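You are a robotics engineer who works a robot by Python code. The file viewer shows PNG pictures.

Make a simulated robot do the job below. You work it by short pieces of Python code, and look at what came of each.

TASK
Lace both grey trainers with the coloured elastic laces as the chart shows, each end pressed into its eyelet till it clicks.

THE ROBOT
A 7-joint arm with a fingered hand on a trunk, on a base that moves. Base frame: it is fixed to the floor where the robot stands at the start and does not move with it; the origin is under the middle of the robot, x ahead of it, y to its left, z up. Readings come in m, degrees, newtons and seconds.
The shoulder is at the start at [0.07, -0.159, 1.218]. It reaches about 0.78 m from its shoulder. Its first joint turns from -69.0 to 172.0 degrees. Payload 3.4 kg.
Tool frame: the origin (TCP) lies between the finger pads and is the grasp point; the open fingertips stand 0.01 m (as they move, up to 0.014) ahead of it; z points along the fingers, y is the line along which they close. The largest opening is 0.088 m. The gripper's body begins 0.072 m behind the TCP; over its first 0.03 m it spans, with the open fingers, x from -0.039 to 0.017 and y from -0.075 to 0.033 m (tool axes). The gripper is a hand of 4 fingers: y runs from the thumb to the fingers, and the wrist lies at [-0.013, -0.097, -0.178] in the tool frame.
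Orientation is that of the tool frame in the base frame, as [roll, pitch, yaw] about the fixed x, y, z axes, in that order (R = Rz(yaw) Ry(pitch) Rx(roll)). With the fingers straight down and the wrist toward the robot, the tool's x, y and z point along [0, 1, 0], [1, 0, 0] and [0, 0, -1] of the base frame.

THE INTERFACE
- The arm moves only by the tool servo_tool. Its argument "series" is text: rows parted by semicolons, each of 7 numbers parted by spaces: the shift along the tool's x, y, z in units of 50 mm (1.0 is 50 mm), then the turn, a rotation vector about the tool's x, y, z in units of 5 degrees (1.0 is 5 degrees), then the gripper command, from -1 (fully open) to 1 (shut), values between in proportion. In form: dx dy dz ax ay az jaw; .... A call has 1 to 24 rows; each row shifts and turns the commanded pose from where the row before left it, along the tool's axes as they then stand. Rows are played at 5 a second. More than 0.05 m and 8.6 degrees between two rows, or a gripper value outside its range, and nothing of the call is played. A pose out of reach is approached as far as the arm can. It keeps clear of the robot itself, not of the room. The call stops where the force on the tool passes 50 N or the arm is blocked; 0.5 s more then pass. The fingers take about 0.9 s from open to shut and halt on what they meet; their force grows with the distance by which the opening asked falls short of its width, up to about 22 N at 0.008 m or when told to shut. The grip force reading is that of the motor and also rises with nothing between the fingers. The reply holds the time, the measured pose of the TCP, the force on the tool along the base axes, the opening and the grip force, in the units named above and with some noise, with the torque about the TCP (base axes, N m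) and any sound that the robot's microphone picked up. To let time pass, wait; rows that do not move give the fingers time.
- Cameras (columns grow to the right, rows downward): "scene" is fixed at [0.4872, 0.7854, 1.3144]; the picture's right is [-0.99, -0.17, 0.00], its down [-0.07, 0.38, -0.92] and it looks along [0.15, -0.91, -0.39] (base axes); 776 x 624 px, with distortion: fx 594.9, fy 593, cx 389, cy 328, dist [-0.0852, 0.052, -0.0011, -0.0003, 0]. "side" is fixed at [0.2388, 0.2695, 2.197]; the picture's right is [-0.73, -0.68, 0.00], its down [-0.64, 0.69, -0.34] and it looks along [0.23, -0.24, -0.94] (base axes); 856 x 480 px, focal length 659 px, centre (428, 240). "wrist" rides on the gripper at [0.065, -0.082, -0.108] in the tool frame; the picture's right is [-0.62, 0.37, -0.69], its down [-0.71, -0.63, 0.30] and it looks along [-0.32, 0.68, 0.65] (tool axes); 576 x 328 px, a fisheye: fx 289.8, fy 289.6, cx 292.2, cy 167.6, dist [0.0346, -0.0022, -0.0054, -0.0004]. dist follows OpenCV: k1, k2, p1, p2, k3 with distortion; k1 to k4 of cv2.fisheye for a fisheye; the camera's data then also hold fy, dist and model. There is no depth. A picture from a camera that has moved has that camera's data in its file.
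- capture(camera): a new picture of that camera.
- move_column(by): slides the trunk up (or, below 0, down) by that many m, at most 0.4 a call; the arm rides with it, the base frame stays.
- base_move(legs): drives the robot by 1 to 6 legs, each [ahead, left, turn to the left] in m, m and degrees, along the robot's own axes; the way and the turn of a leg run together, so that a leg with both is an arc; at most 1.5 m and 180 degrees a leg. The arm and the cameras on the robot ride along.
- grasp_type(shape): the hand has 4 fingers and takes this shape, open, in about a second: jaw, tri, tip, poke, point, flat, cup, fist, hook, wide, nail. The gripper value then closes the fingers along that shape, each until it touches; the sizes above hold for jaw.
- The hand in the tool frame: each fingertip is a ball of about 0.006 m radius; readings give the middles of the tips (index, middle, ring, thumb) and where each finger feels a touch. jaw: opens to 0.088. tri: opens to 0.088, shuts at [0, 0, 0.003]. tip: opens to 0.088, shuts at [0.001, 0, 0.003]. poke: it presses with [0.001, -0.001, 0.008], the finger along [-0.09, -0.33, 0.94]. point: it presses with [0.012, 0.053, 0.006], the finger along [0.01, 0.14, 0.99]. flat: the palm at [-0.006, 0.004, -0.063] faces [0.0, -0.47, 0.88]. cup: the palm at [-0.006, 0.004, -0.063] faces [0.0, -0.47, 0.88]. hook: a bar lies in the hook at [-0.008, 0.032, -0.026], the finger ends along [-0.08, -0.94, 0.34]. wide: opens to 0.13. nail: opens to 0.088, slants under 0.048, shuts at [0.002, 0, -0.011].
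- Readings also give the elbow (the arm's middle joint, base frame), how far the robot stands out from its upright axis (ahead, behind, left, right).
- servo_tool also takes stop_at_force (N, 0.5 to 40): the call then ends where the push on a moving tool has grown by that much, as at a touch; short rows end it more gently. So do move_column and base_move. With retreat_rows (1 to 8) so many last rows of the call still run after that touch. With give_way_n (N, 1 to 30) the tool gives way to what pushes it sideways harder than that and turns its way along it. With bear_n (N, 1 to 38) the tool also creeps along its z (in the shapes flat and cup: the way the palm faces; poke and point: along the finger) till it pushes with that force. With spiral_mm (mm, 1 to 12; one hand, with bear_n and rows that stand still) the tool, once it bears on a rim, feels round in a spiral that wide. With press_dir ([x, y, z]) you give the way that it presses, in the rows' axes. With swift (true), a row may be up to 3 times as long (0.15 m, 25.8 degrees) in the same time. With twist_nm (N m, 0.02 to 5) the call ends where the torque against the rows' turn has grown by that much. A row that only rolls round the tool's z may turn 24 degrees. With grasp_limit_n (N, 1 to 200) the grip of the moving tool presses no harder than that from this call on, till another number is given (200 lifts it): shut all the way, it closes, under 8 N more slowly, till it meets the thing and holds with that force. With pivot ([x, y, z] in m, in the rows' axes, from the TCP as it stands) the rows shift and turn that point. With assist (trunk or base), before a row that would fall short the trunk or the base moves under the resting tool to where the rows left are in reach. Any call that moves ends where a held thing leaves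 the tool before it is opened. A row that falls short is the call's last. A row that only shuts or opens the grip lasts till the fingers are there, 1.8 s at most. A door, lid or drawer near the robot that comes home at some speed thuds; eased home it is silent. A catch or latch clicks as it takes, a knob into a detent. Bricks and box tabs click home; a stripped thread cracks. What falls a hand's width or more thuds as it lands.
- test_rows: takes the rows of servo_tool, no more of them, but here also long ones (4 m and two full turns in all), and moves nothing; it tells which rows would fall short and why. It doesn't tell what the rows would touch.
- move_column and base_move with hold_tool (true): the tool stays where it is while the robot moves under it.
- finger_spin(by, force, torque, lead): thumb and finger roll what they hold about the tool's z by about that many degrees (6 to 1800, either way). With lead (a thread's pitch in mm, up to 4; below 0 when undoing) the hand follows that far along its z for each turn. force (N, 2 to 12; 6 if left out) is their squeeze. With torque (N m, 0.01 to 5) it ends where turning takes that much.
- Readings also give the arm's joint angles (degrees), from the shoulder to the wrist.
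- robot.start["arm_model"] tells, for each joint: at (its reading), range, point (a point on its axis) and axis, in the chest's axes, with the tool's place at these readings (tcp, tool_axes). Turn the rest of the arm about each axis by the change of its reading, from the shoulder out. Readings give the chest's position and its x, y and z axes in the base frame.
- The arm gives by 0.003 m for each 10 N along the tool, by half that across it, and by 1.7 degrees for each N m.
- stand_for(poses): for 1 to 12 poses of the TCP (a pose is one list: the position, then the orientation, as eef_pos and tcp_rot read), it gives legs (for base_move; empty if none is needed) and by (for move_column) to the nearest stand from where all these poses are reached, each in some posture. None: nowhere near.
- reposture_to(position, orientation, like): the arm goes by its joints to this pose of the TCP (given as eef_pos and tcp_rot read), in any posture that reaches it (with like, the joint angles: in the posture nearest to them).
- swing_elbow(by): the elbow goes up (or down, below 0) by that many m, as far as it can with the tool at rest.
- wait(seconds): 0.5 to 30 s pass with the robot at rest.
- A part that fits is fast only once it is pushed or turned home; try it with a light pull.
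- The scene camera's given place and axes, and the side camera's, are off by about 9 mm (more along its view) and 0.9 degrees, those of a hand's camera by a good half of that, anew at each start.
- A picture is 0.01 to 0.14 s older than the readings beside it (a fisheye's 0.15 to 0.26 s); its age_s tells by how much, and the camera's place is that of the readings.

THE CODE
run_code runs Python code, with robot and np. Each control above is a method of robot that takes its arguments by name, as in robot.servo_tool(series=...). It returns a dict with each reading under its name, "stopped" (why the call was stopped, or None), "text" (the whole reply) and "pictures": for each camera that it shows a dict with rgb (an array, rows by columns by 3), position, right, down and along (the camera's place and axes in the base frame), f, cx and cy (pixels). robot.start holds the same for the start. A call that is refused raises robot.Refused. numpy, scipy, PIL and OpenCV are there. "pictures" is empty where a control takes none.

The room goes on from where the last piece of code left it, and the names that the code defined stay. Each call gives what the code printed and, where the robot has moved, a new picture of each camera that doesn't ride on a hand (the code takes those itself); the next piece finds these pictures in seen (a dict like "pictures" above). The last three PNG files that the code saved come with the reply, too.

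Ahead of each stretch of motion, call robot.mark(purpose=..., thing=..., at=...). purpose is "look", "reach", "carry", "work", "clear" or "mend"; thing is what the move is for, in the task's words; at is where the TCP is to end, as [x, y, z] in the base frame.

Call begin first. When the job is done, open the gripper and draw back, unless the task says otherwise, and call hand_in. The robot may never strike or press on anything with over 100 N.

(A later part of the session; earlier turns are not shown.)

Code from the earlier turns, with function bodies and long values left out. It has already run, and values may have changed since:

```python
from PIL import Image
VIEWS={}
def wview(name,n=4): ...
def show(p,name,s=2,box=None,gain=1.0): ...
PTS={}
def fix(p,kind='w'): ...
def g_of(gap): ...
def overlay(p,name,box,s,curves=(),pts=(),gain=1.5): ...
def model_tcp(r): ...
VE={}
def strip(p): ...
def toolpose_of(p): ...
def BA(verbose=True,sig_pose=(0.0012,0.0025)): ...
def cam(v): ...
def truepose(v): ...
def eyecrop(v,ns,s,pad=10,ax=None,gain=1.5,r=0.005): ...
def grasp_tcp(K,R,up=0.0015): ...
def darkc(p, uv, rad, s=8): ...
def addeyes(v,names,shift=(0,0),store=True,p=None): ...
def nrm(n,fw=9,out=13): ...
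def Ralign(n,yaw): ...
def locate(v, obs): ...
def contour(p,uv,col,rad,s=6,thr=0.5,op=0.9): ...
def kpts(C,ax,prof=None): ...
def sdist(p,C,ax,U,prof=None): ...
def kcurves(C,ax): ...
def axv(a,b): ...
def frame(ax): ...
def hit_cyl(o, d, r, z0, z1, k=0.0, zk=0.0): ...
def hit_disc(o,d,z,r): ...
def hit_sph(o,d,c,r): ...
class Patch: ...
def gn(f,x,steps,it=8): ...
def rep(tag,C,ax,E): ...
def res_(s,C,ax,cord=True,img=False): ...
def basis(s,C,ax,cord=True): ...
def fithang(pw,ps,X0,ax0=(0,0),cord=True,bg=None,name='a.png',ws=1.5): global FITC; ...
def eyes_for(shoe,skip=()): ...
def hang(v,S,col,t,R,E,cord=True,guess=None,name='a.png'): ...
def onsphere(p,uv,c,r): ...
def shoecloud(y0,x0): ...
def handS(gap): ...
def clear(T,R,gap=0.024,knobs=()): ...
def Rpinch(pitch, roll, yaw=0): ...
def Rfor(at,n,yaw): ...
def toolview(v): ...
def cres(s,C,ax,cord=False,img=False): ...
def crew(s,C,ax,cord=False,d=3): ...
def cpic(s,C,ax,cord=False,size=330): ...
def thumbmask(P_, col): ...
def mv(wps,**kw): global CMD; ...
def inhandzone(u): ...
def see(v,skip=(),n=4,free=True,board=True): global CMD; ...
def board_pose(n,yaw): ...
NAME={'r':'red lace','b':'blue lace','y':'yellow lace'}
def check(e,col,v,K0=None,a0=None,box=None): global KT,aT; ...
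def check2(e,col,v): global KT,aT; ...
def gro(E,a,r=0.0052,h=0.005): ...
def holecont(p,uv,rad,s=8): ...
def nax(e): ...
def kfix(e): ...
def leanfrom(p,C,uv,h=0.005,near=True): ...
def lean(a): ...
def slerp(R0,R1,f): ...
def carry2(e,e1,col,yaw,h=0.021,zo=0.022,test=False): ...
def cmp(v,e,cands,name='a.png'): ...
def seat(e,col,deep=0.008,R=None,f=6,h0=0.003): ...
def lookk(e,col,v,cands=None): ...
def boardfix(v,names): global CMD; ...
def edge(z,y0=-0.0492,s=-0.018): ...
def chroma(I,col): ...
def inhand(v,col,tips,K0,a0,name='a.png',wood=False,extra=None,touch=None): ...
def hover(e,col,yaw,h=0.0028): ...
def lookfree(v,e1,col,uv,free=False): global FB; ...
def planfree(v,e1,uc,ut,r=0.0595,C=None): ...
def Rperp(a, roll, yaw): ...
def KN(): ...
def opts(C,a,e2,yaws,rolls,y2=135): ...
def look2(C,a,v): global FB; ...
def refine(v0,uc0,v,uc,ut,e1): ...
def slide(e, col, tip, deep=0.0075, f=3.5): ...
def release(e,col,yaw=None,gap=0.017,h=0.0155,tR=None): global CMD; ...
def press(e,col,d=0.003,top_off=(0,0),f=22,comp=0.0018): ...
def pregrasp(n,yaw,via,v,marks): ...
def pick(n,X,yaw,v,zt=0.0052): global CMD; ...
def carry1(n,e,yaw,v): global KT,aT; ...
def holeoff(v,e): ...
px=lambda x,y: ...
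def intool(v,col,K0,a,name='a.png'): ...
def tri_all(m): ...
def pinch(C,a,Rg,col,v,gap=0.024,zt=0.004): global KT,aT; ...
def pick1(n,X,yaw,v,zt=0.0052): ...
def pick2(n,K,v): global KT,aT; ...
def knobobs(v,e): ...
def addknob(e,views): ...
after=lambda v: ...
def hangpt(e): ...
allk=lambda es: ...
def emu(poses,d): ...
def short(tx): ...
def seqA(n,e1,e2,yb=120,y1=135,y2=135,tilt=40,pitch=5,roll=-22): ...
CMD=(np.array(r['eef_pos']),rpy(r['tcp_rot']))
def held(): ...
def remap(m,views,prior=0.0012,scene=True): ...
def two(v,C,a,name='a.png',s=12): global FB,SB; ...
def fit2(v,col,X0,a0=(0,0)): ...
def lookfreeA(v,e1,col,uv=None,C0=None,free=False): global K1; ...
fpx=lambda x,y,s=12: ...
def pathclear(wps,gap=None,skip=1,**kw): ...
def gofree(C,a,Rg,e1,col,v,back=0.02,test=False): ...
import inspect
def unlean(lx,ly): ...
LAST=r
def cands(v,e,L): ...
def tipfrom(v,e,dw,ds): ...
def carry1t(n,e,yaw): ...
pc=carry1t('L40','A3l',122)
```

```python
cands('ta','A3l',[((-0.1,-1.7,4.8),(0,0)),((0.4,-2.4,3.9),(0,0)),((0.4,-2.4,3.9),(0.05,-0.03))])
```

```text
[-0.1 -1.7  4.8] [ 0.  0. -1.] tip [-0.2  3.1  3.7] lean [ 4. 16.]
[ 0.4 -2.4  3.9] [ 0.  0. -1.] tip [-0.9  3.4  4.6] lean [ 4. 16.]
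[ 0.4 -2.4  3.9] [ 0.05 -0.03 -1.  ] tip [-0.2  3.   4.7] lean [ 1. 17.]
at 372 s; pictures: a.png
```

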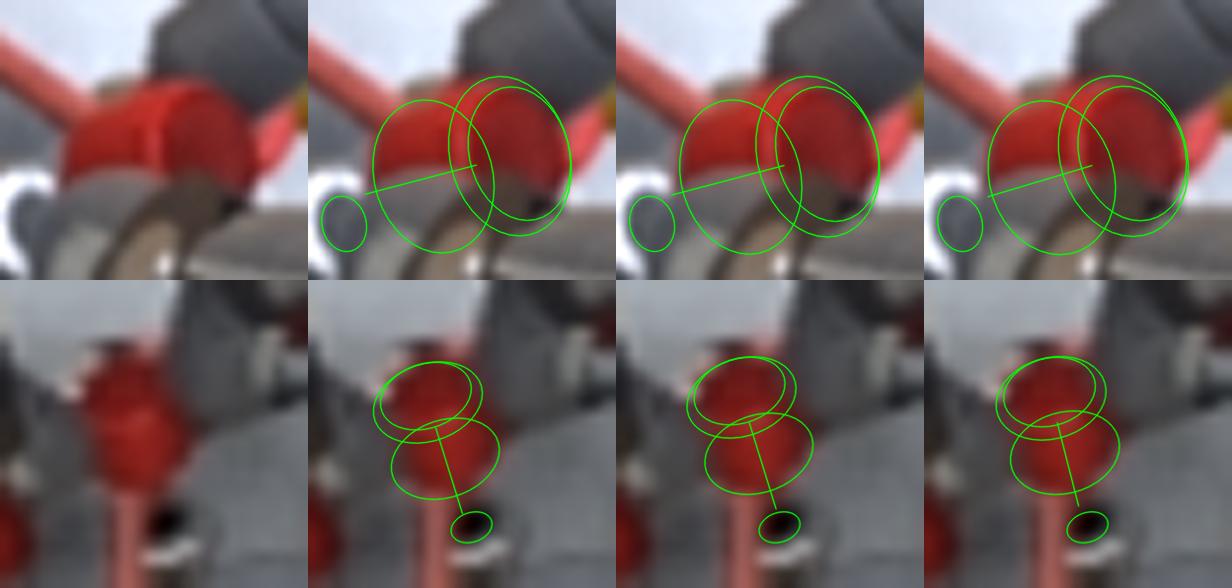

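```python
KT=np.array([0.0003,-0.0022,0.004]);aT=np.array([0.04,-0.02,-1]);aT/=np.linalg.norm(aT)
r=slide('A3l','r',[-0.3,3.0,4.6],deep=0.0068,f=3)
t,R=check2('A3l','r','tb');print(LAST.get('touch'),held())
```

```text
{'stopped': "stopped in row 6: the force on the tool changed by as much as was asked; the commanded pose now lies on the row's line, as far along as the tool got", 'clock': 374.0, 'eef_pos': [0.7062, 0.1668, 0.9098], 'tcp_rot': [-168.0, 10.9, 123.1], 'wrist_force': [-0.8, 1.5, 0.4], 'finger_gap': 0.0091, 'finger_force': 6.5, 'joint angles': [133.7, 0.8, -19.3, 92.1, -123.6, 28.1, 85.8]}
   >> touch: [[0.0011, 0.0044, 0.0028], -, -, [0.0012, -0.0072, 0.0014]] | joints allow a turn about the tool's z of: [40.0, -90.0] | stopped in row 6: the force on the tool changed by as much as was asked; the commanded pose now lies on the row's line, as far along as the tool got
tip by reading [-0.4 -1.  -1.8] [[0.001, 0.0077, 0.0024], [-0.0062, -0.0021, -0.0482], [-0.0211, -0.0041, -0.0545], [0.0001, -0.0125, 0.0018]]
tb marks 7 of 7 res 0.39 true-eef [ 0.1  0.2 -2.2] true-cmd [ 0.1  0.2 -2.2]
in hand: centre [ 0.1 -1.8  4.5] axis [-0.02 -0.03 -1.  ] tip [ 0.3 -1.4 18.5] cost 67.8 mid [ 1.5 -1.4  2.1]
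centre rel eyelet [ 1.2  3.3 10.2] along 10.8 tip [ 0.4 -0.1 -3.3] lean [ 4. 14.]
[[0.0011, 0.0044, 0.0028], None, None, [0.0012, -0.0072, 0.0014]] True
at 374 s; pictures: scene, side, a.png, b.png
```

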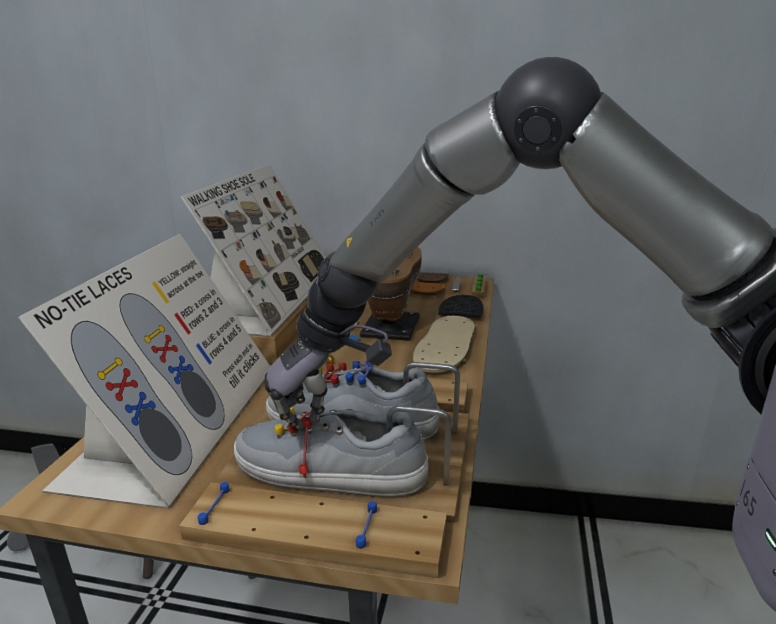

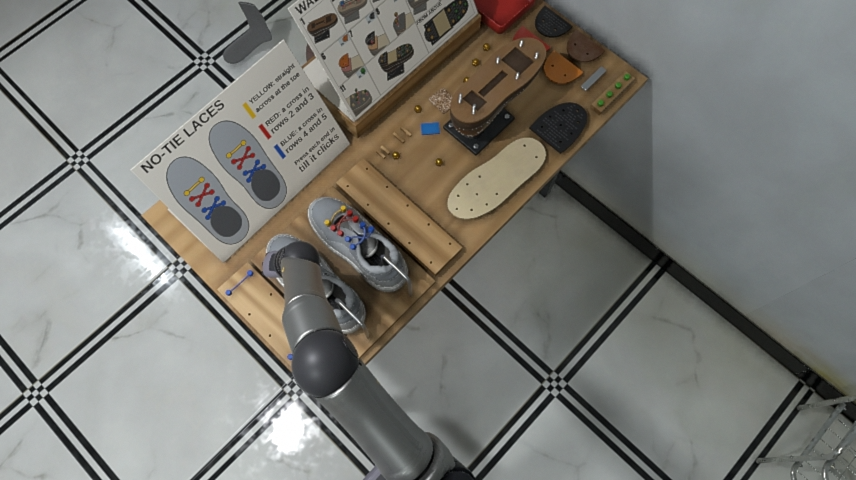

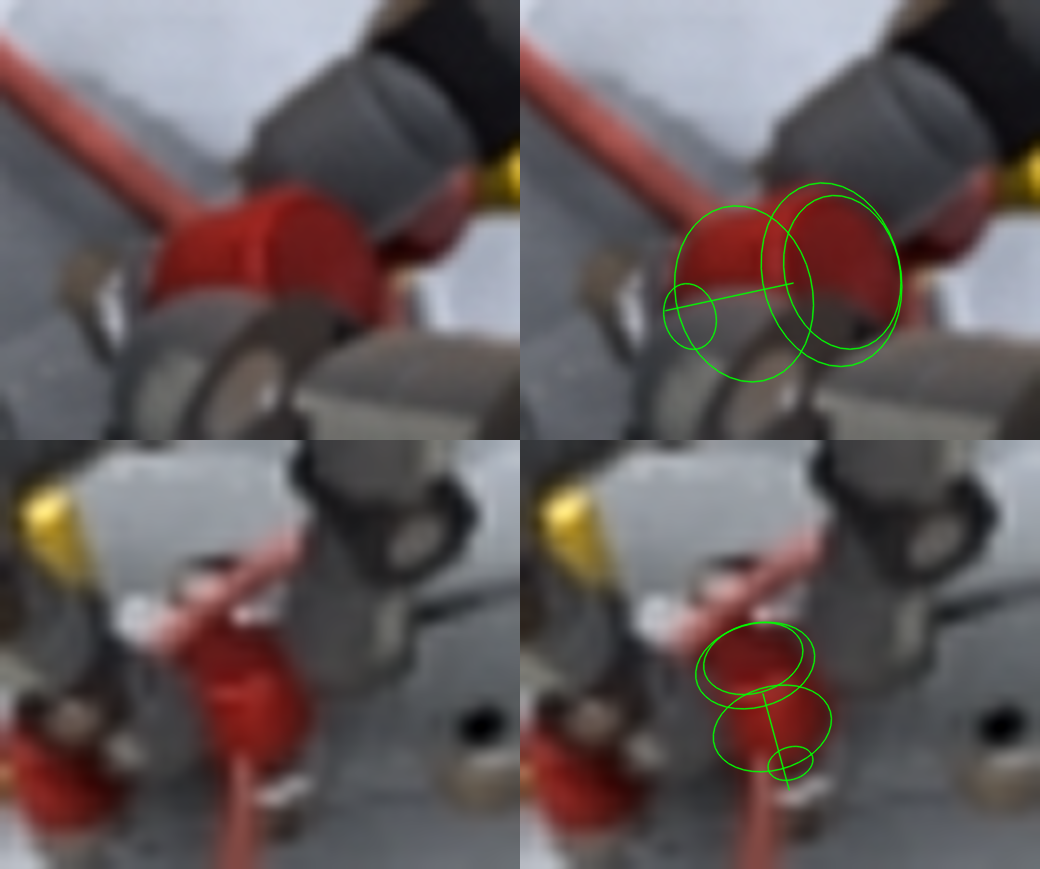

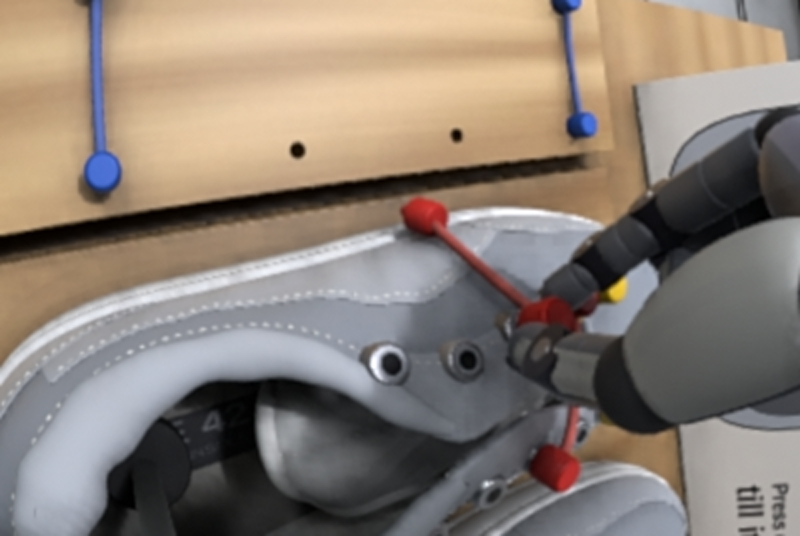

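```python
release('A3l','r',122,gap=0.0165,tR=(t,R))
lookk('A3l','r','tc')
```

```text
{'stopped': None, 'clock': 375.7, 'eef_pos': [0.7058, 0.1667, 0.9098], 'tcp_rot': [-168.0, 10.9, 123.1], 'wrist_force': [0.2, 0.6, -0.8], 'finger_gap': 0.016, 'finger_force': 0.1, 'joint angles': [133.8, 0.8, -19.3, 92.2, -123.5, 28.0, 85.7]}
   >> joints allow a turn about the tool's z of: [40.0, -90.0]
{'stopped': None, 'clock': 377.0, 'eef_pos': [0.7051, 0.1687, 0.9232], 'tcp_rot': [-168.0, 10.9, 123.1], 'wrist_force': [0.0, 0.2, -0.1], 'finger_gap': 0.0109, 'finger_force': 0.1, 'joint angles': [135.3, -0.8, -20.4, 92.5, -123.9, 29.9, 87.2]}
   >> joints allow a turn about the tool's z of: [40.0, -90.0]
{'stopped': None, 'clock': 378.0, 'eef_pos': [0.7052, 0.1687, 0.923], 'tcp_rot': [-168.0, 10.9, 123.1], 'wrist_force': [0.4, -0.1, -0.2], 'finger_gap': 0.0, 'finger_force': 6.1, 'joint angles': [135.3, -0.7, -20.4, 92.5, -123.9, 29.9, 87.2]}
   >> mean force: [0.16, -0.04, 0.29] | joints allow a turn about the tool's z of: [40.0, -90.0]
[[0.0008, 0.0032, 0.0049], [-0.0069, -0.0035, -0.0415], [-0.0215, -0.0054, -0.0468], [0.0004, -0.0048, 0.002]]
tc marks 7 of 7 res 0.41 true-eef [ 0.5  0.4 -1.8] true-cmd [-0.6 -0.4 -0.5]
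at 378 s; pictures: scene, side, b.png, a.png
```

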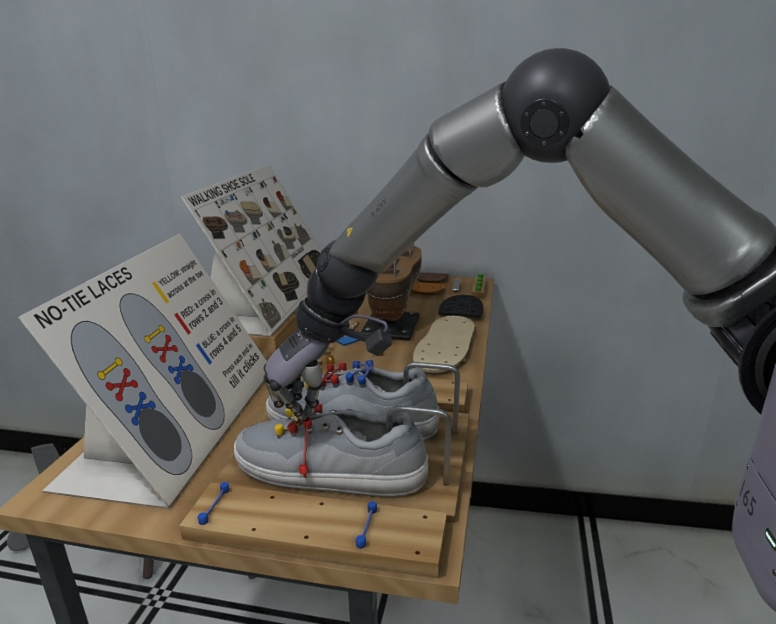

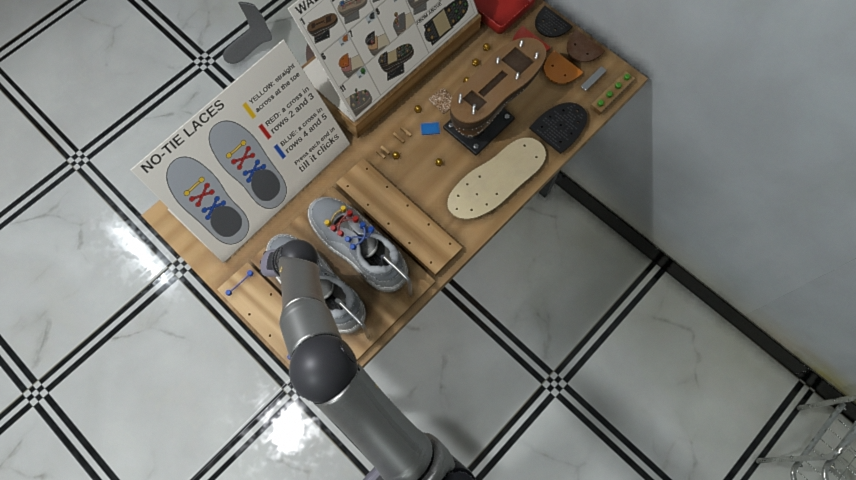

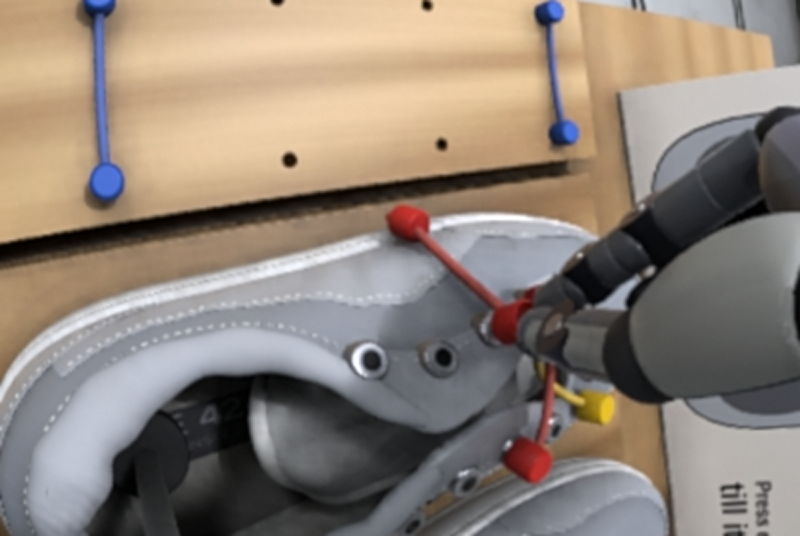

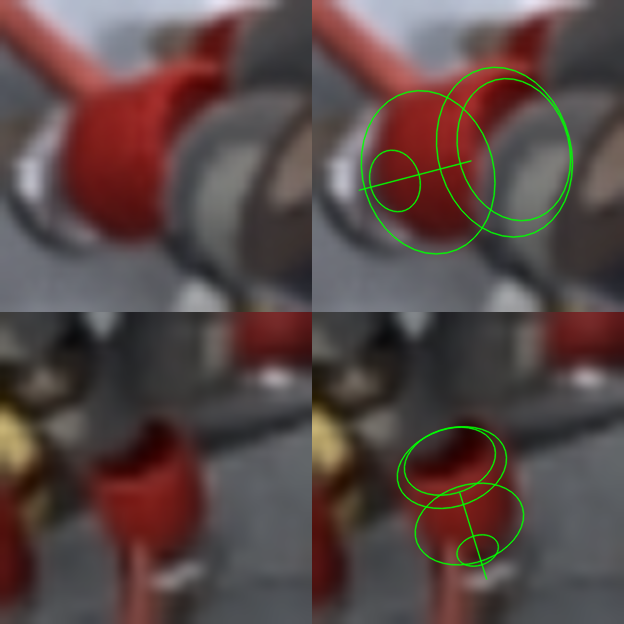

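```python
r=press('A3l','r',top_off=(-1.2,-0.3),d=0.0025,comp=0.0026);print('snap' in r['text'])
wview('td',4);show(VIEWS['td'],'b.png',2,(0,60,400,328),gain=1.3)
```

```text
{'stopped': None, 'clock': 379.7, 'eef_pos': [0.7034, 0.1669, 0.9123], 'tcp_rot': [-168.2, 10.9, 123.1], 'wrist_force': [1.9, 5.8, 11.3], 'finger_gap': 0.0, 'finger_force': 6.1, 'joint angles': [134.3, 0.9, -19.7, 92.7, -122.8, 28.5, 84.7]}
   >> touch: [[0.0016, 0.0037, 0.0081], -, -, -] | joints allow a turn about the tool's z of: [40.0, -90.0] | heard: snap
TCP above eyelet 19.6 [[0.0026, 0.0025, 0.0026], [-0.0076, -0.0026, -0.0489], [-0.0213, -0.0038, -0.0549], [0.0004, -0.0048, 0.002]]
True
at 380 s; pictures: scene, side, b.png
```

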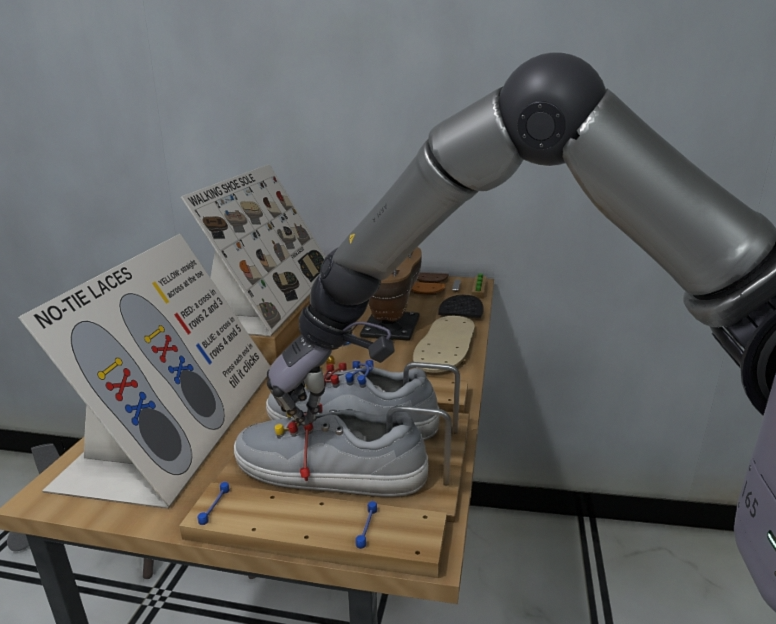

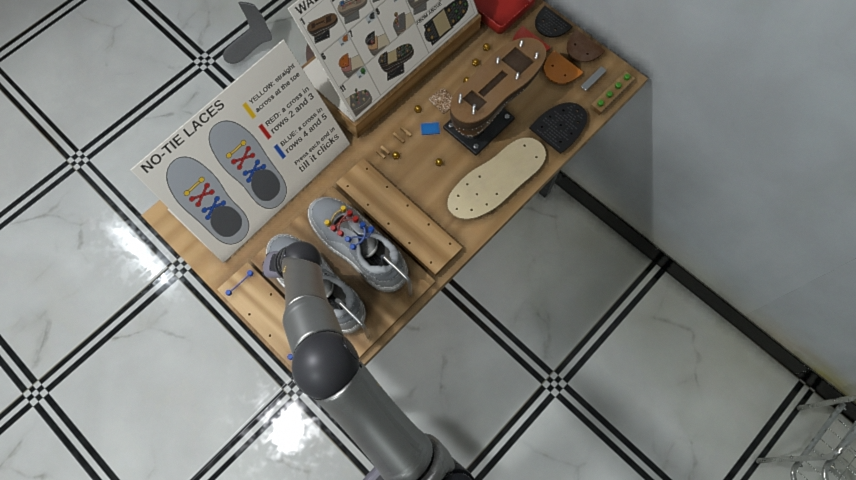

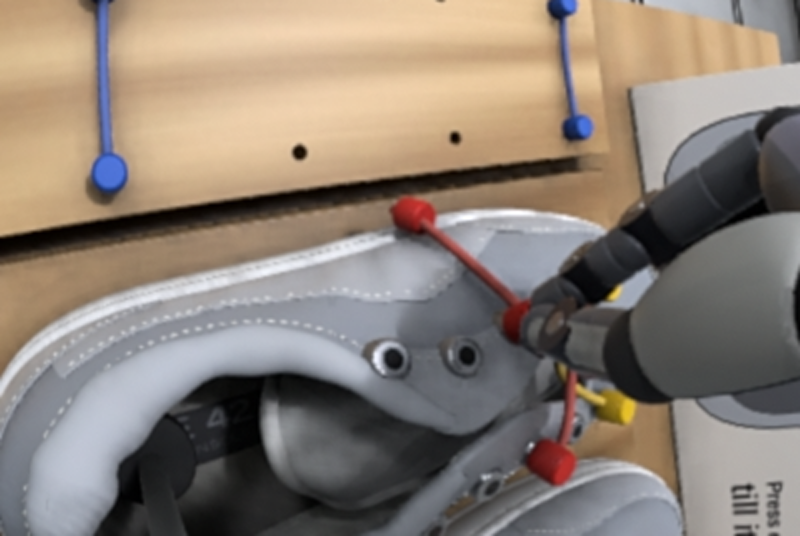

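```python
C,a=lookfreeA('te','A3l','r',uv=(413/2,215/2+60))
opts(C,a,'A2r',[-2,2,6],[-14,-18,-22],y2=130)
```

```text
te marks 7 of 7 res 0.49 true-eef [ 0.5  0.4 -0.6] true-cmd [1.5 4.4 6.7]
tri [0.7006 0.1959 0.8469] [array([ 0.5, -0.1]), array([0.2, 0.1])]
[([11.0, -14.0], 88), ([9.0, -14.0], 89), ([8.0, -13.0], 89), ([-0.0, -11.0], 108)]
[0.7017 0.1946 0.8467] lean [ 11. -14.] cord 60.6
-2 -14 pitch -11 {'itip': -1, 'idip': 4, 'ttip': 5, 'midk': 7, 'ringk': -1} [-0.47  0.   -0.88] | {'itip': 3, 'ttip': 2, 'tip': 2}
-2 -18 pitch -11 {'itip': -1, 'idip': 5, 'ttip': 5, 'ringk': 1} [-0.53  0.   -0.85] | {'itip': 3, 'ttip': 2, 'tip': 1}
-2 -22 pitch -11 {'itip': -1, 'idip': 6, 'ttip': 5, 'ringk': 5} [-0.59  0.   -0.81] | {'itip': 3, 'ttip': 2, 'tip': 1}
2 -14 pitch -10 {'itip': 1, 'idip': 6, 'ttip': 3, 'tip': 7, 'ringk': 1} [-0.48  0.   -0.88] | {'itip': 3, 'ttip': 2, 'tip': 2}
2 -18 pitch -10 {'itip': 1, 'idip': 7, 'ttip': 3, 'tip': 8, 'ringk': 3} [-0.54  0.   -0.84] | {'itip': 3, 'ttip': 2, 'tip': 1}
2 -22 pitch -10 {'itip': 1, 'idip': 8, 'ttip': 3, 'ringk': 7} [-0.6  0.  -0.8] | {'itip': 3, 'ttip': 2, 'tip': 0}
6 -14 pitch -9 {'itip': 2, 'idip': 8, 'ttip': 2, 'tip': 6, 'ringk': 2} [-0.49  0.   -0.87] | {'itip': 3, 'ttip': 2, 'tip': 2}
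6 -18 pitch -9 {'itip': 2, 'ttip': 2, 'tip': 7, 'ringk': 5} [-0.55  0.   -0.84] | {'itip': 3, 'ttip': 2, 'tip': 1}
6 -22 pitch -9 {'itip': 2, 'ttip': 2, 'tip': 8, 'ringk': 8} [-0.61  0.   -0.8 ] | {'itip': 3, 'ttip': 2, 'tip': 0}
at 380 s; pictures: a.png
```

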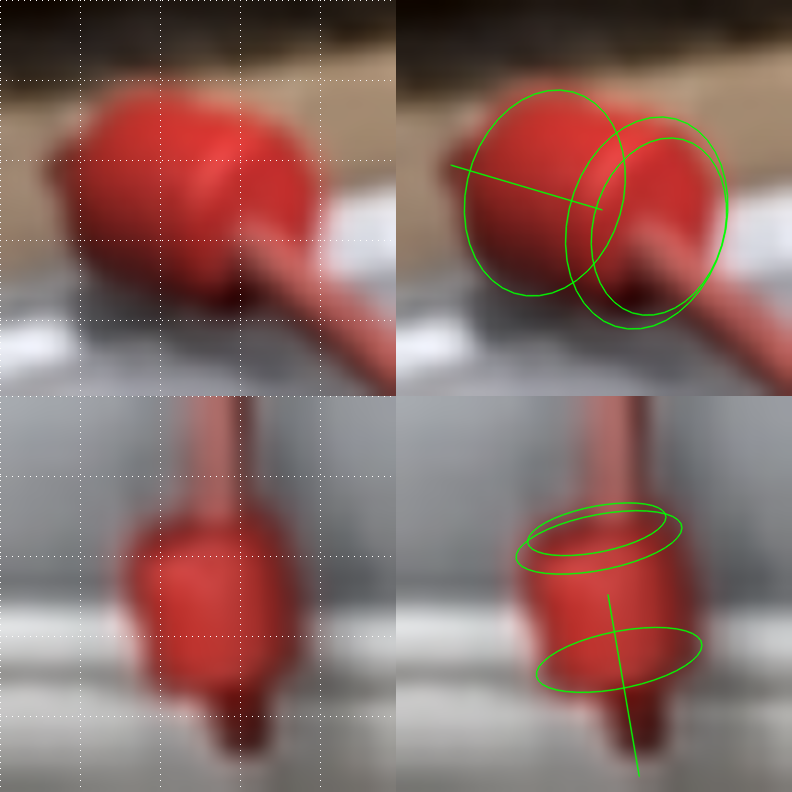

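```python
for y2 in (115,140,150): print(y2);opts(C,a,'A2r',[5],[-16,-19],y2=y2)
Rg,pt=Rperp(a,-18,5);gofree(C,a,Rg,'A3l','r','tf',test=True)
Rg,pt=Rperp(a,-18,3);gofree(C,a,Rg,'A3l','r','tf',test=True)
```

```text
115
5 -16 pitch -9 {'itip': 2, 'idip': 8, 'ttip': 3, 'tip': 7, 'ringk': 3} [-0.52  0.01 -0.86] | {'itip': 0, 'ttip': -1, 'tip': -1}
5 -19 pitch -9 {'itip': 2, 'ttip': 3, 'tip': 8, 'ringk': 6} [-0.56  0.01 -0.83] | {'itip': 0, 'ttip': -1, 'tip': -1}
140
5 -16 pitch -9 {'itip': 2, 'idip': 8, 'ttip': 3, 'tip': 7, 'ringk': 3} [-0.52  0.01 -0.86] | {'itip': 5, 'ttip': 5, 'tip': 4}
5 -19 pitch -9 {'itip': 2, 'ttip': 3, 'tip': 8, 'ringk': 6} [-0.56  0.01 -0.83] | {'itip': 5, 'ttip': 5, 'tip': 3}
150
5 -16 pitch -9 {'itip': 2, 'idip': 8, 'ttip': 3, 'tip': 7, 'ringk': 3} [-0.52  0.01 -0.86] | {'itip': 4, 'ttip': 6, 'tip': 6}
5 -19 pitch -9 {'itip': 2, 'ttip': 3, 'tip': 8, 'ringk': 6} [-0.56  0.01 -0.83] | {'itip': 4, 'ttip': 6, 'tip': 5}
path {} end {'itip': 2, 'idip': 9, 'ttip': 3, 'tip': 8, 'ringk': 5} [-0.55  0.01 -0.84]
ok
path {} end {'itip': 1, 'idip': 8, 'ttip': 3, 'tip': 8, 'ringk': 4} [-0.54 -0.   -0.84]
ok
at 380 s; pictures: scene, side
```

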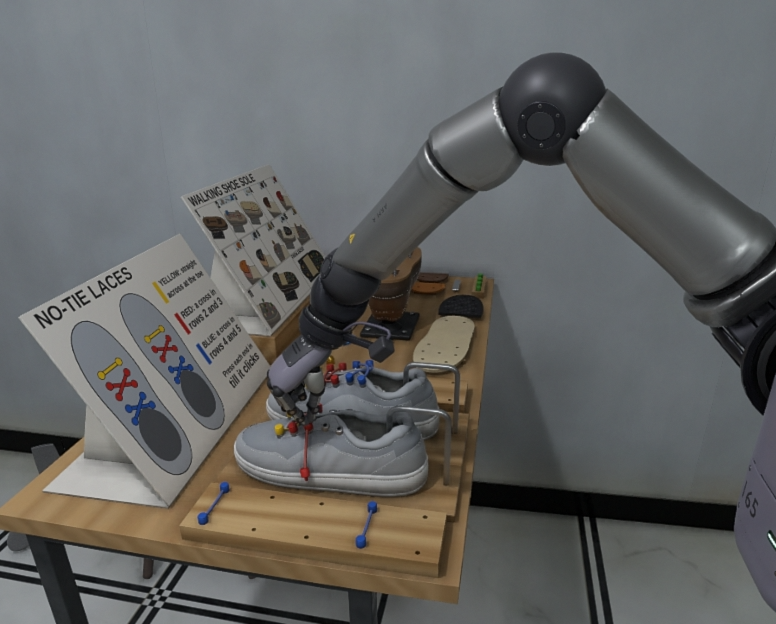

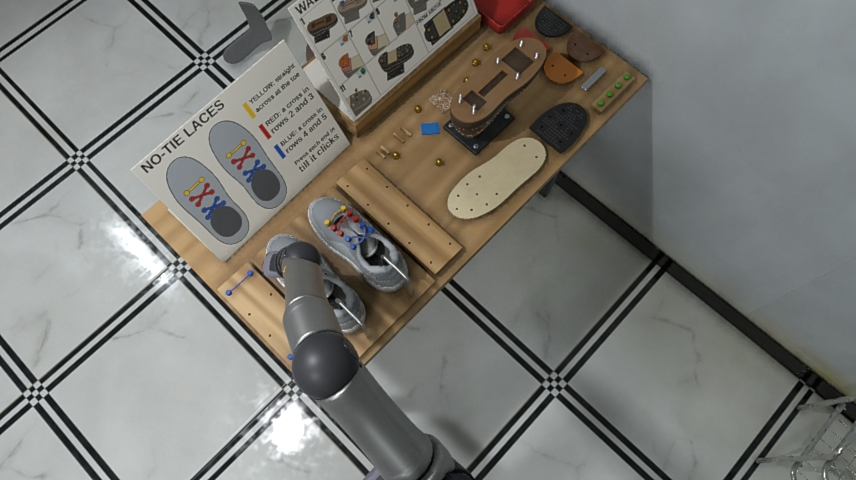

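```python
Rg=Rpinch(-9,-19,3)
if gofree(C,a,Rg,'A3l','r','tf'):
    C0_,a0_=C,a
    C,a=lookfreeA('tf','A3l','r',C0=C,free=True)
    show(VIEWS['tf'],'b.png',2,(0,60,400,328),gain=1.3)
```

```text
path {} end {'itip': 1, 'idip': 8, 'ttip': 3, 'tip': 9, 'ringk': 5} [-0.56  0.01 -0.83]
{'stopped': None, 'clock': 382.3, 'eef_pos': [0.7052, 0.2056, 0.8712], 'tcp_rot': [-170.4, 18.3, 96.2], 'wrist_force': [-1.1, -0.2, 0.5], 'finger_gap': 0.0262, 'finger_force': 0.1, 'joint angles': [128.1, -17.9, -19.7, 97.8, -112.3, 10.2, 112.6]}
   >> joints allow a turn about the tool's z of: [0.0, -110.0]
tf marks 4 of 4 res 0.59 true-eef [ 1.  -0.7 -0.6] true-cmd [0.4 0.6 1.6]
tri [0.6999 0.1981 0.8491] [array([ 0.2, -0.1]), array([0.1, 0.1])]
[([6.0, -6.0], 102), ([6.0, -6.0], 102), ([6.0, -5.0], 103), ([6.0, -6.0], 103)]
[0.7014 0.1946 0.8473] lean [ 6. -6.] cord 60.1
at 382 s; pictures: scene, side, a.png, b.png
```

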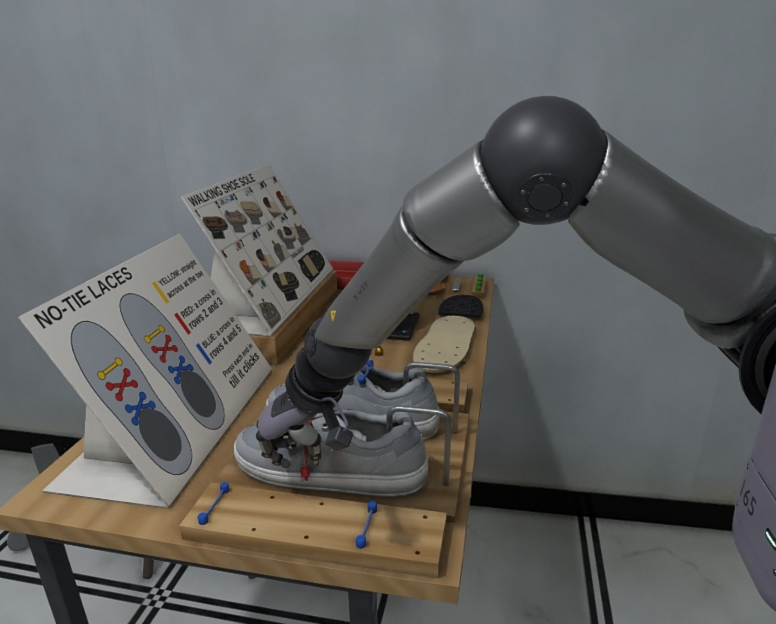

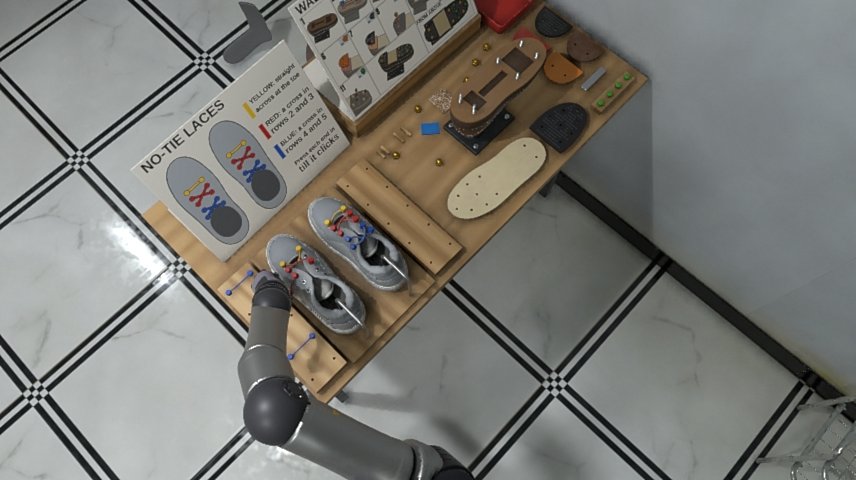

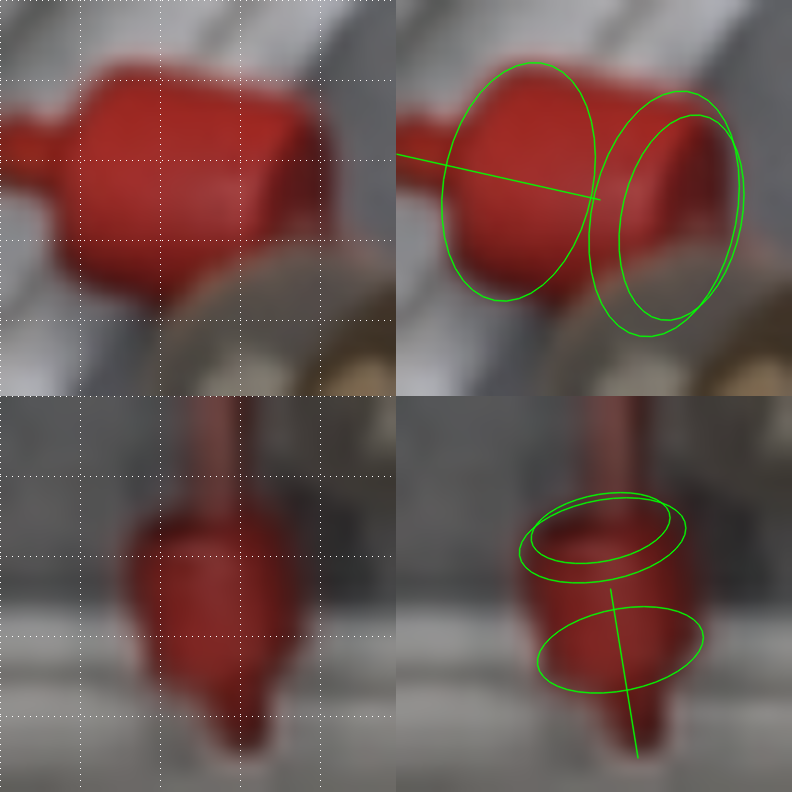

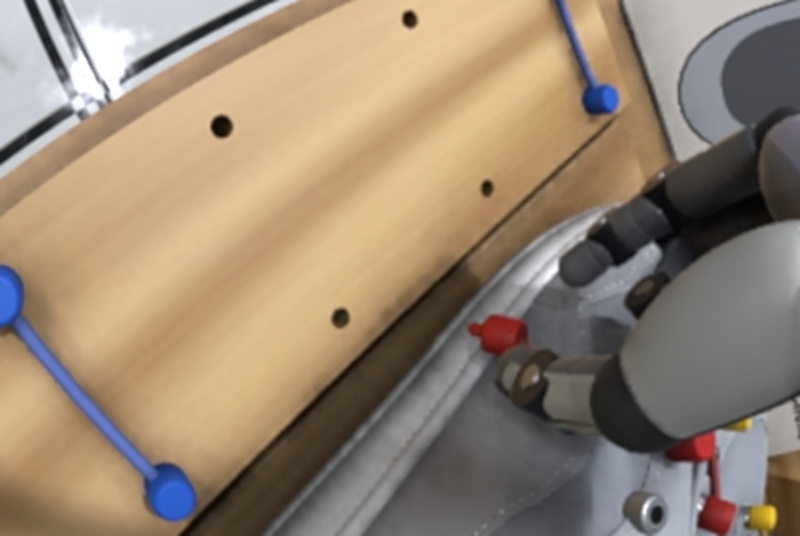

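```python
C=np.array([0.7016,0.1946,0.8470]);a=unlean(7,-8);Rg=Rpinch(-8,-19,3)
def around(C,a,Rg,col,v,gap=0.022,zt=0.0035,yt=-0.0003):
    Tg=C-Rg@[0.0003,yt,zt];print({k:x for k,x in clear(Tg,Rg,gap,KN()).items() if x<12},(Rg.T@a).round(2))
    rt=mv([(Tg,Rg,g_of(gap))],v=0.007,test=True)['text']
    if not rt.startswith('every'): print(short(rt));return
    robot.mark(purpose='reach',thing=NAME[col],at=Tg.tolist())
    mv([(Tg,Rg,g_of(gap))],v=0.007)
    t,R=see(v,free=False);print('knob in tool by map',(R.T@(C-t)*1000).round(1))
    K=intool(v,col,R.T@(C-t),R.T@a,name='b.png');return K
K=around(C,a,Rg,'r','tg');print(LAST['fingertips'],LAST.get('touch'))
```

```text
{'itip': 1, 'idip': 8, 'ttip': 3, 'tip': 8, 'ringk': 4} [-0.46 -0.02 -0.89]
{'stopped': None, 'clock': 383.7, 'eef_pos': [0.701, 0.196, 0.8512], 'tcp_rot': [-171.2, 19.0, 95.9], 'wrist_force': [1.1, 1.9, 0.0], 'finger_gap': 0.024, 'finger_force': 0.0, 'joint angles': [127.7, -9.3, -12.8, 98.5, -112.0, 0.1, 105.0]}
   >> touch: [[-0.004, 0.0186, 0.0088], -, -, [-0.005, -0.0194, 0.0087]] | joints allow a turn about the tool's z of: [10.0, -110.0]
tg marks 3 of 3 res 0.21 true-eef [ 1.1 -0.3  0.5] true-cmd [-0.2  0.2  1.4]
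knob in tool by map [0.5 0.1 4.8]
knob in tool [0.  0.4 4.8]
[[-0.0007, 0.0177, 0.0031], [-0.0067, -0.0028, -0.039], [-0.0215, -0.0065, -0.0475], [-0.0005, -0.0189, 0.002]] [[-0.004, 0.0186, 0.0088], None, None, [-0.005, -0.0194, 0.0087]]
at 384 s; pictures: scene, side, b.png
```

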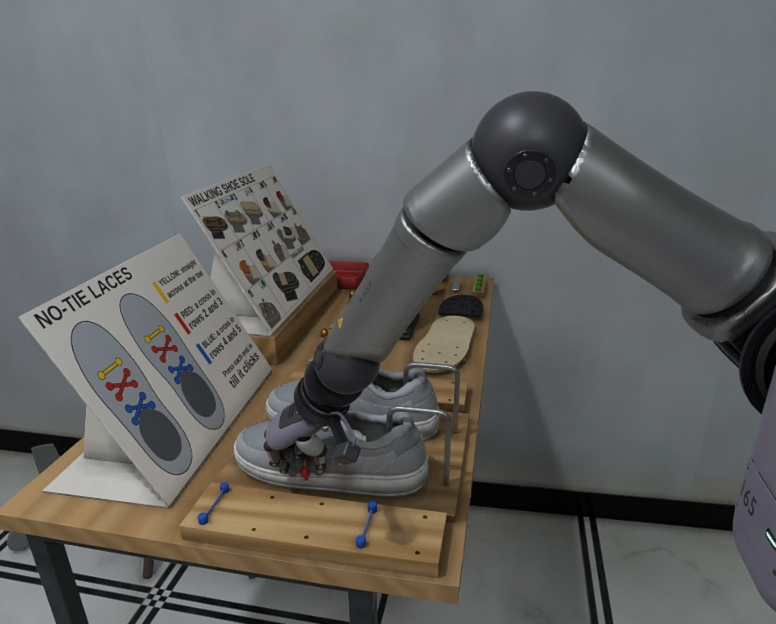

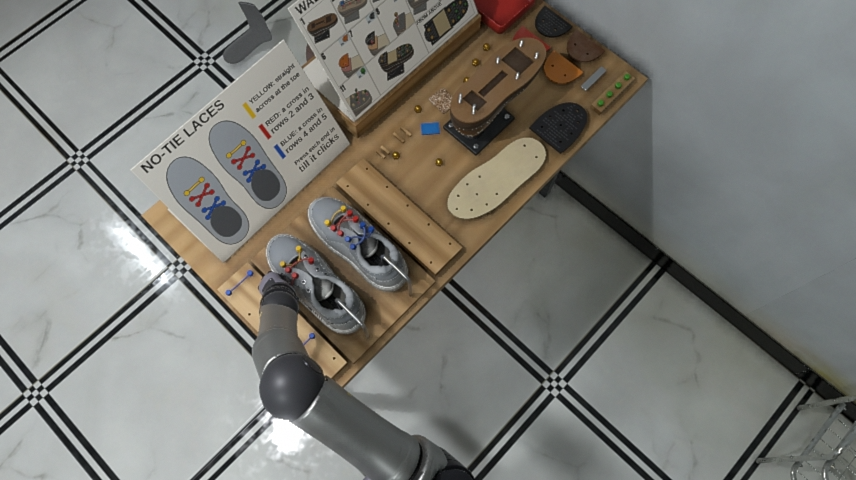

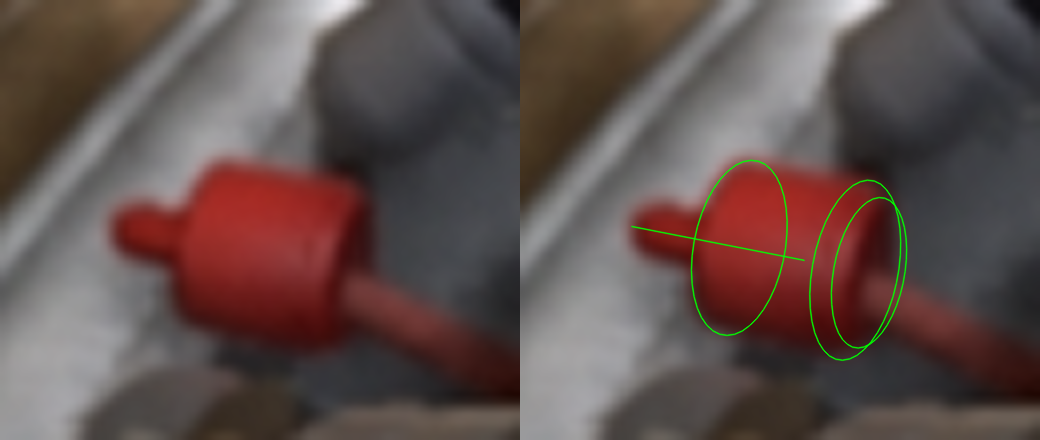

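```python
T,R=CMD
r=mv([(T+R@[0.0003,0.0005,0],R,1.0)],nmin=2,grasp_limit_n=6);print(r['fingertips'],held())
wview('th',4);KT,aT=inhand('th','r',LAST['fingertips'],K,R.T@a,name=None)
pt=toolview('th');Image.fromarray(np.hstack([overlay(pt,None,(240,185,305,240),8,cs,gain=1.8) for cs in ([],kcurves(KT,aT))])).save('a.png')
for yw in (135,140,145): carry2('A2r','A3l','r',yw,h=0.0205,zo=0.024,test=True)
```

```text
{'stopped': None, 'clock': 384.7, 'eef_pos': [0.7013, 0.1959, 0.8512], 'tcp_rot': [-171.4, 19.0, 95.8], 'wrist_force': [0.5, 2.6, 0.9], 'finger_gap': 0.0062, 'finger_force': 5.5, 'joint angles': [127.7, -9.2, -12.7, 98.5, -112.1, 0.1, 105.0]}
   >> touch: [[-0.0003, 0.0073, 0.0059], -, -, [-0.002, -0.01, 0.0057]] | joints allow a turn about the tool's z of: [10.0, -110.0]
[[0.0008, 0.009, 0.0038], [-0.0067, -0.0028, -0.039], [-0.0215, -0.0065, -0.0475], [0.0007, -0.0115, 0.0031]] False
in hand: centre [ 0.  -1.4  3.2] axis [-0.46 -0.08 -0.89] tip [ 6.4 -0.3 15.6] cost 53.2 mid [ 0.8 -1.3  3.4]
cord [49, 36, 31, 50, 54] clear [('itip', 9), ('ttip', 22), ('ttip', 18), ('ttip', 10), ('ttip', 8)]
every row is in reach
cord [49, 36, 31, 50, 54] clear [('itip', 9), ('ttip', 22), ('ttip', 18), ('ttip', 11), ('ttip', 9)]
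every row is in reach
cord [49, 36, 31, 50, 54] clear [('itip', 9), ('ttip', 22), ('ttip', 18), ('ttip', 11), ('ttip', 9)]
every row is in reach
at 385 s; pictures: scene, side, a.png
```

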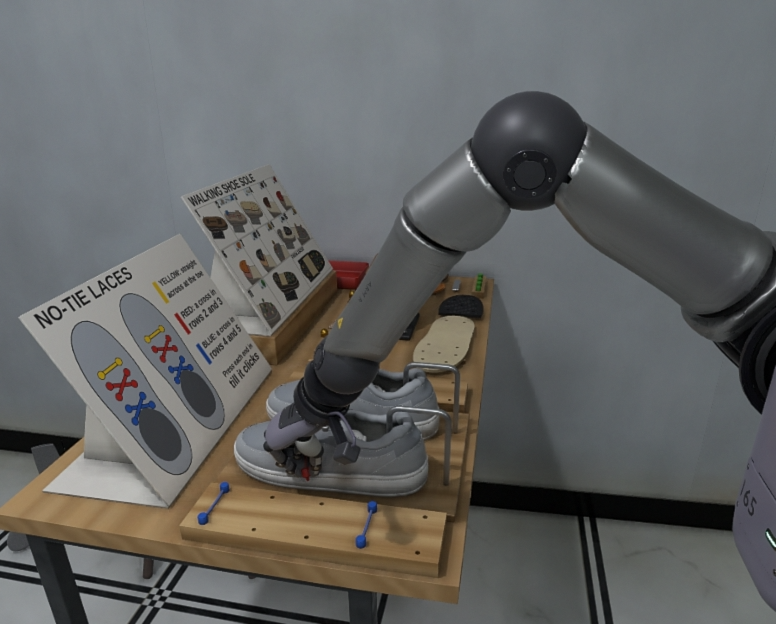

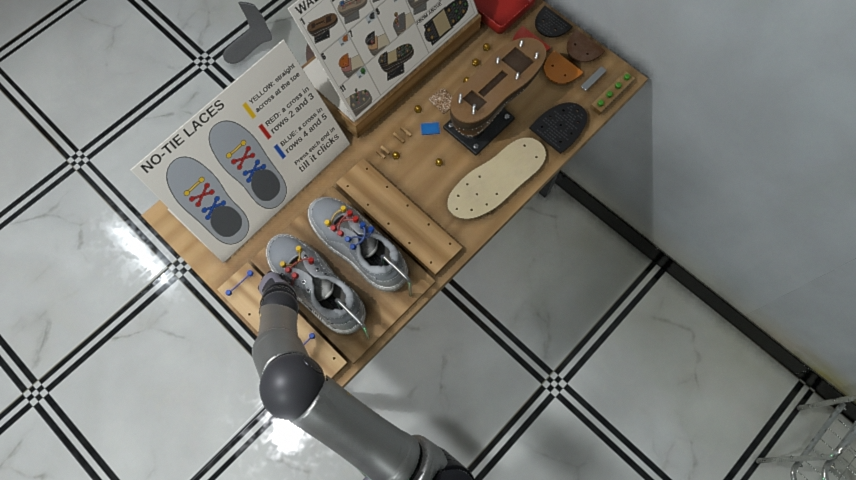

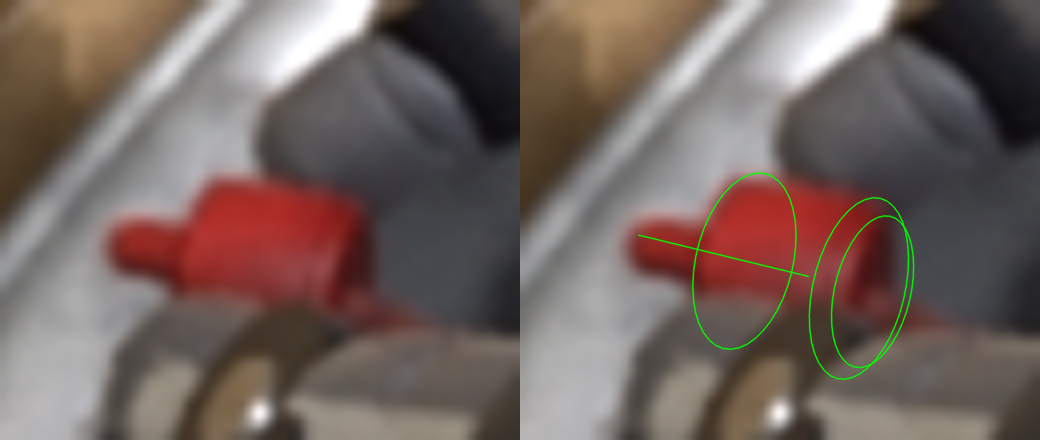

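```python
KT=np.array([-0.0002,-0.001,0.0042]);aT=np.array([-0.44,-0.02,-0.9]);aT/=np.linalg.norm(aT)
r=carry2('A2r','A3l','r',140,h=0.0205,zo=0.024)
t,R=check('A2r','r','ti');holeoff('ti','A2r');print(LAST.get('touch'),held())
```

```text
cord [49, 36, 31, 50, 54] clear [('itip', 9), ('ttip', 22), ('ttip', 18), ('ttip', 10), ('ttip', 8)]
every row is in reach
{'stopped': None, 'clock': 388.5, 'eef_pos': [0.7231, 0.1163, 0.9125], 'tcp_rot': [177.1, 16.2, 137.5], 'wrist_force': [-0.2, 0.3, -0.1], 'finger_gap': 0.0074, 'finger_force': 2.8, 'joint angles': [136.5, 33.3, -5.8, 87.1, -137.8, 26.5, 58.9]}
   >> touch: [[-0.0005, 0.0048, 0.004], -, -, [-0.0011, -0.0074, 0.0029]] | joints allow a turn about the tool's z of: [200.0, -180.0]
[[0.0008, 0.009, 0.0038], [-0.0065, -0.0026, -0.0438], [-0.0205, -0.0055, -0.0521], [-0.0001, -0.0124, 0.002]]
ti marks 6 of 6 res 0.38 true-eef [-0.2  0.1 -0.6] true-cmd [-1.3  0.6  0.1]
in hand: centre [-0.6 -1.3  4.9] axis [-0.53  0.07 -0.84] tip [ 6.8 -2.3 16.7] cost 82.6 mid [-1.5 -1.3  3.4]
centre rel eyelet [ 0.5 -3.6 19.7] tip [-2.6 -1.3  6.2] lean [ 13. -10.]
hole px [-1.4 -4.1] contrast 0 off mm [-0.6  2.3 -0.5]
[[-0.0005, 0.0048, 0.004], None, None, [-0.0011, -0.0074, 0.0029]] True
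at 389 s; pictures: scene, side, a.png, b.png
```

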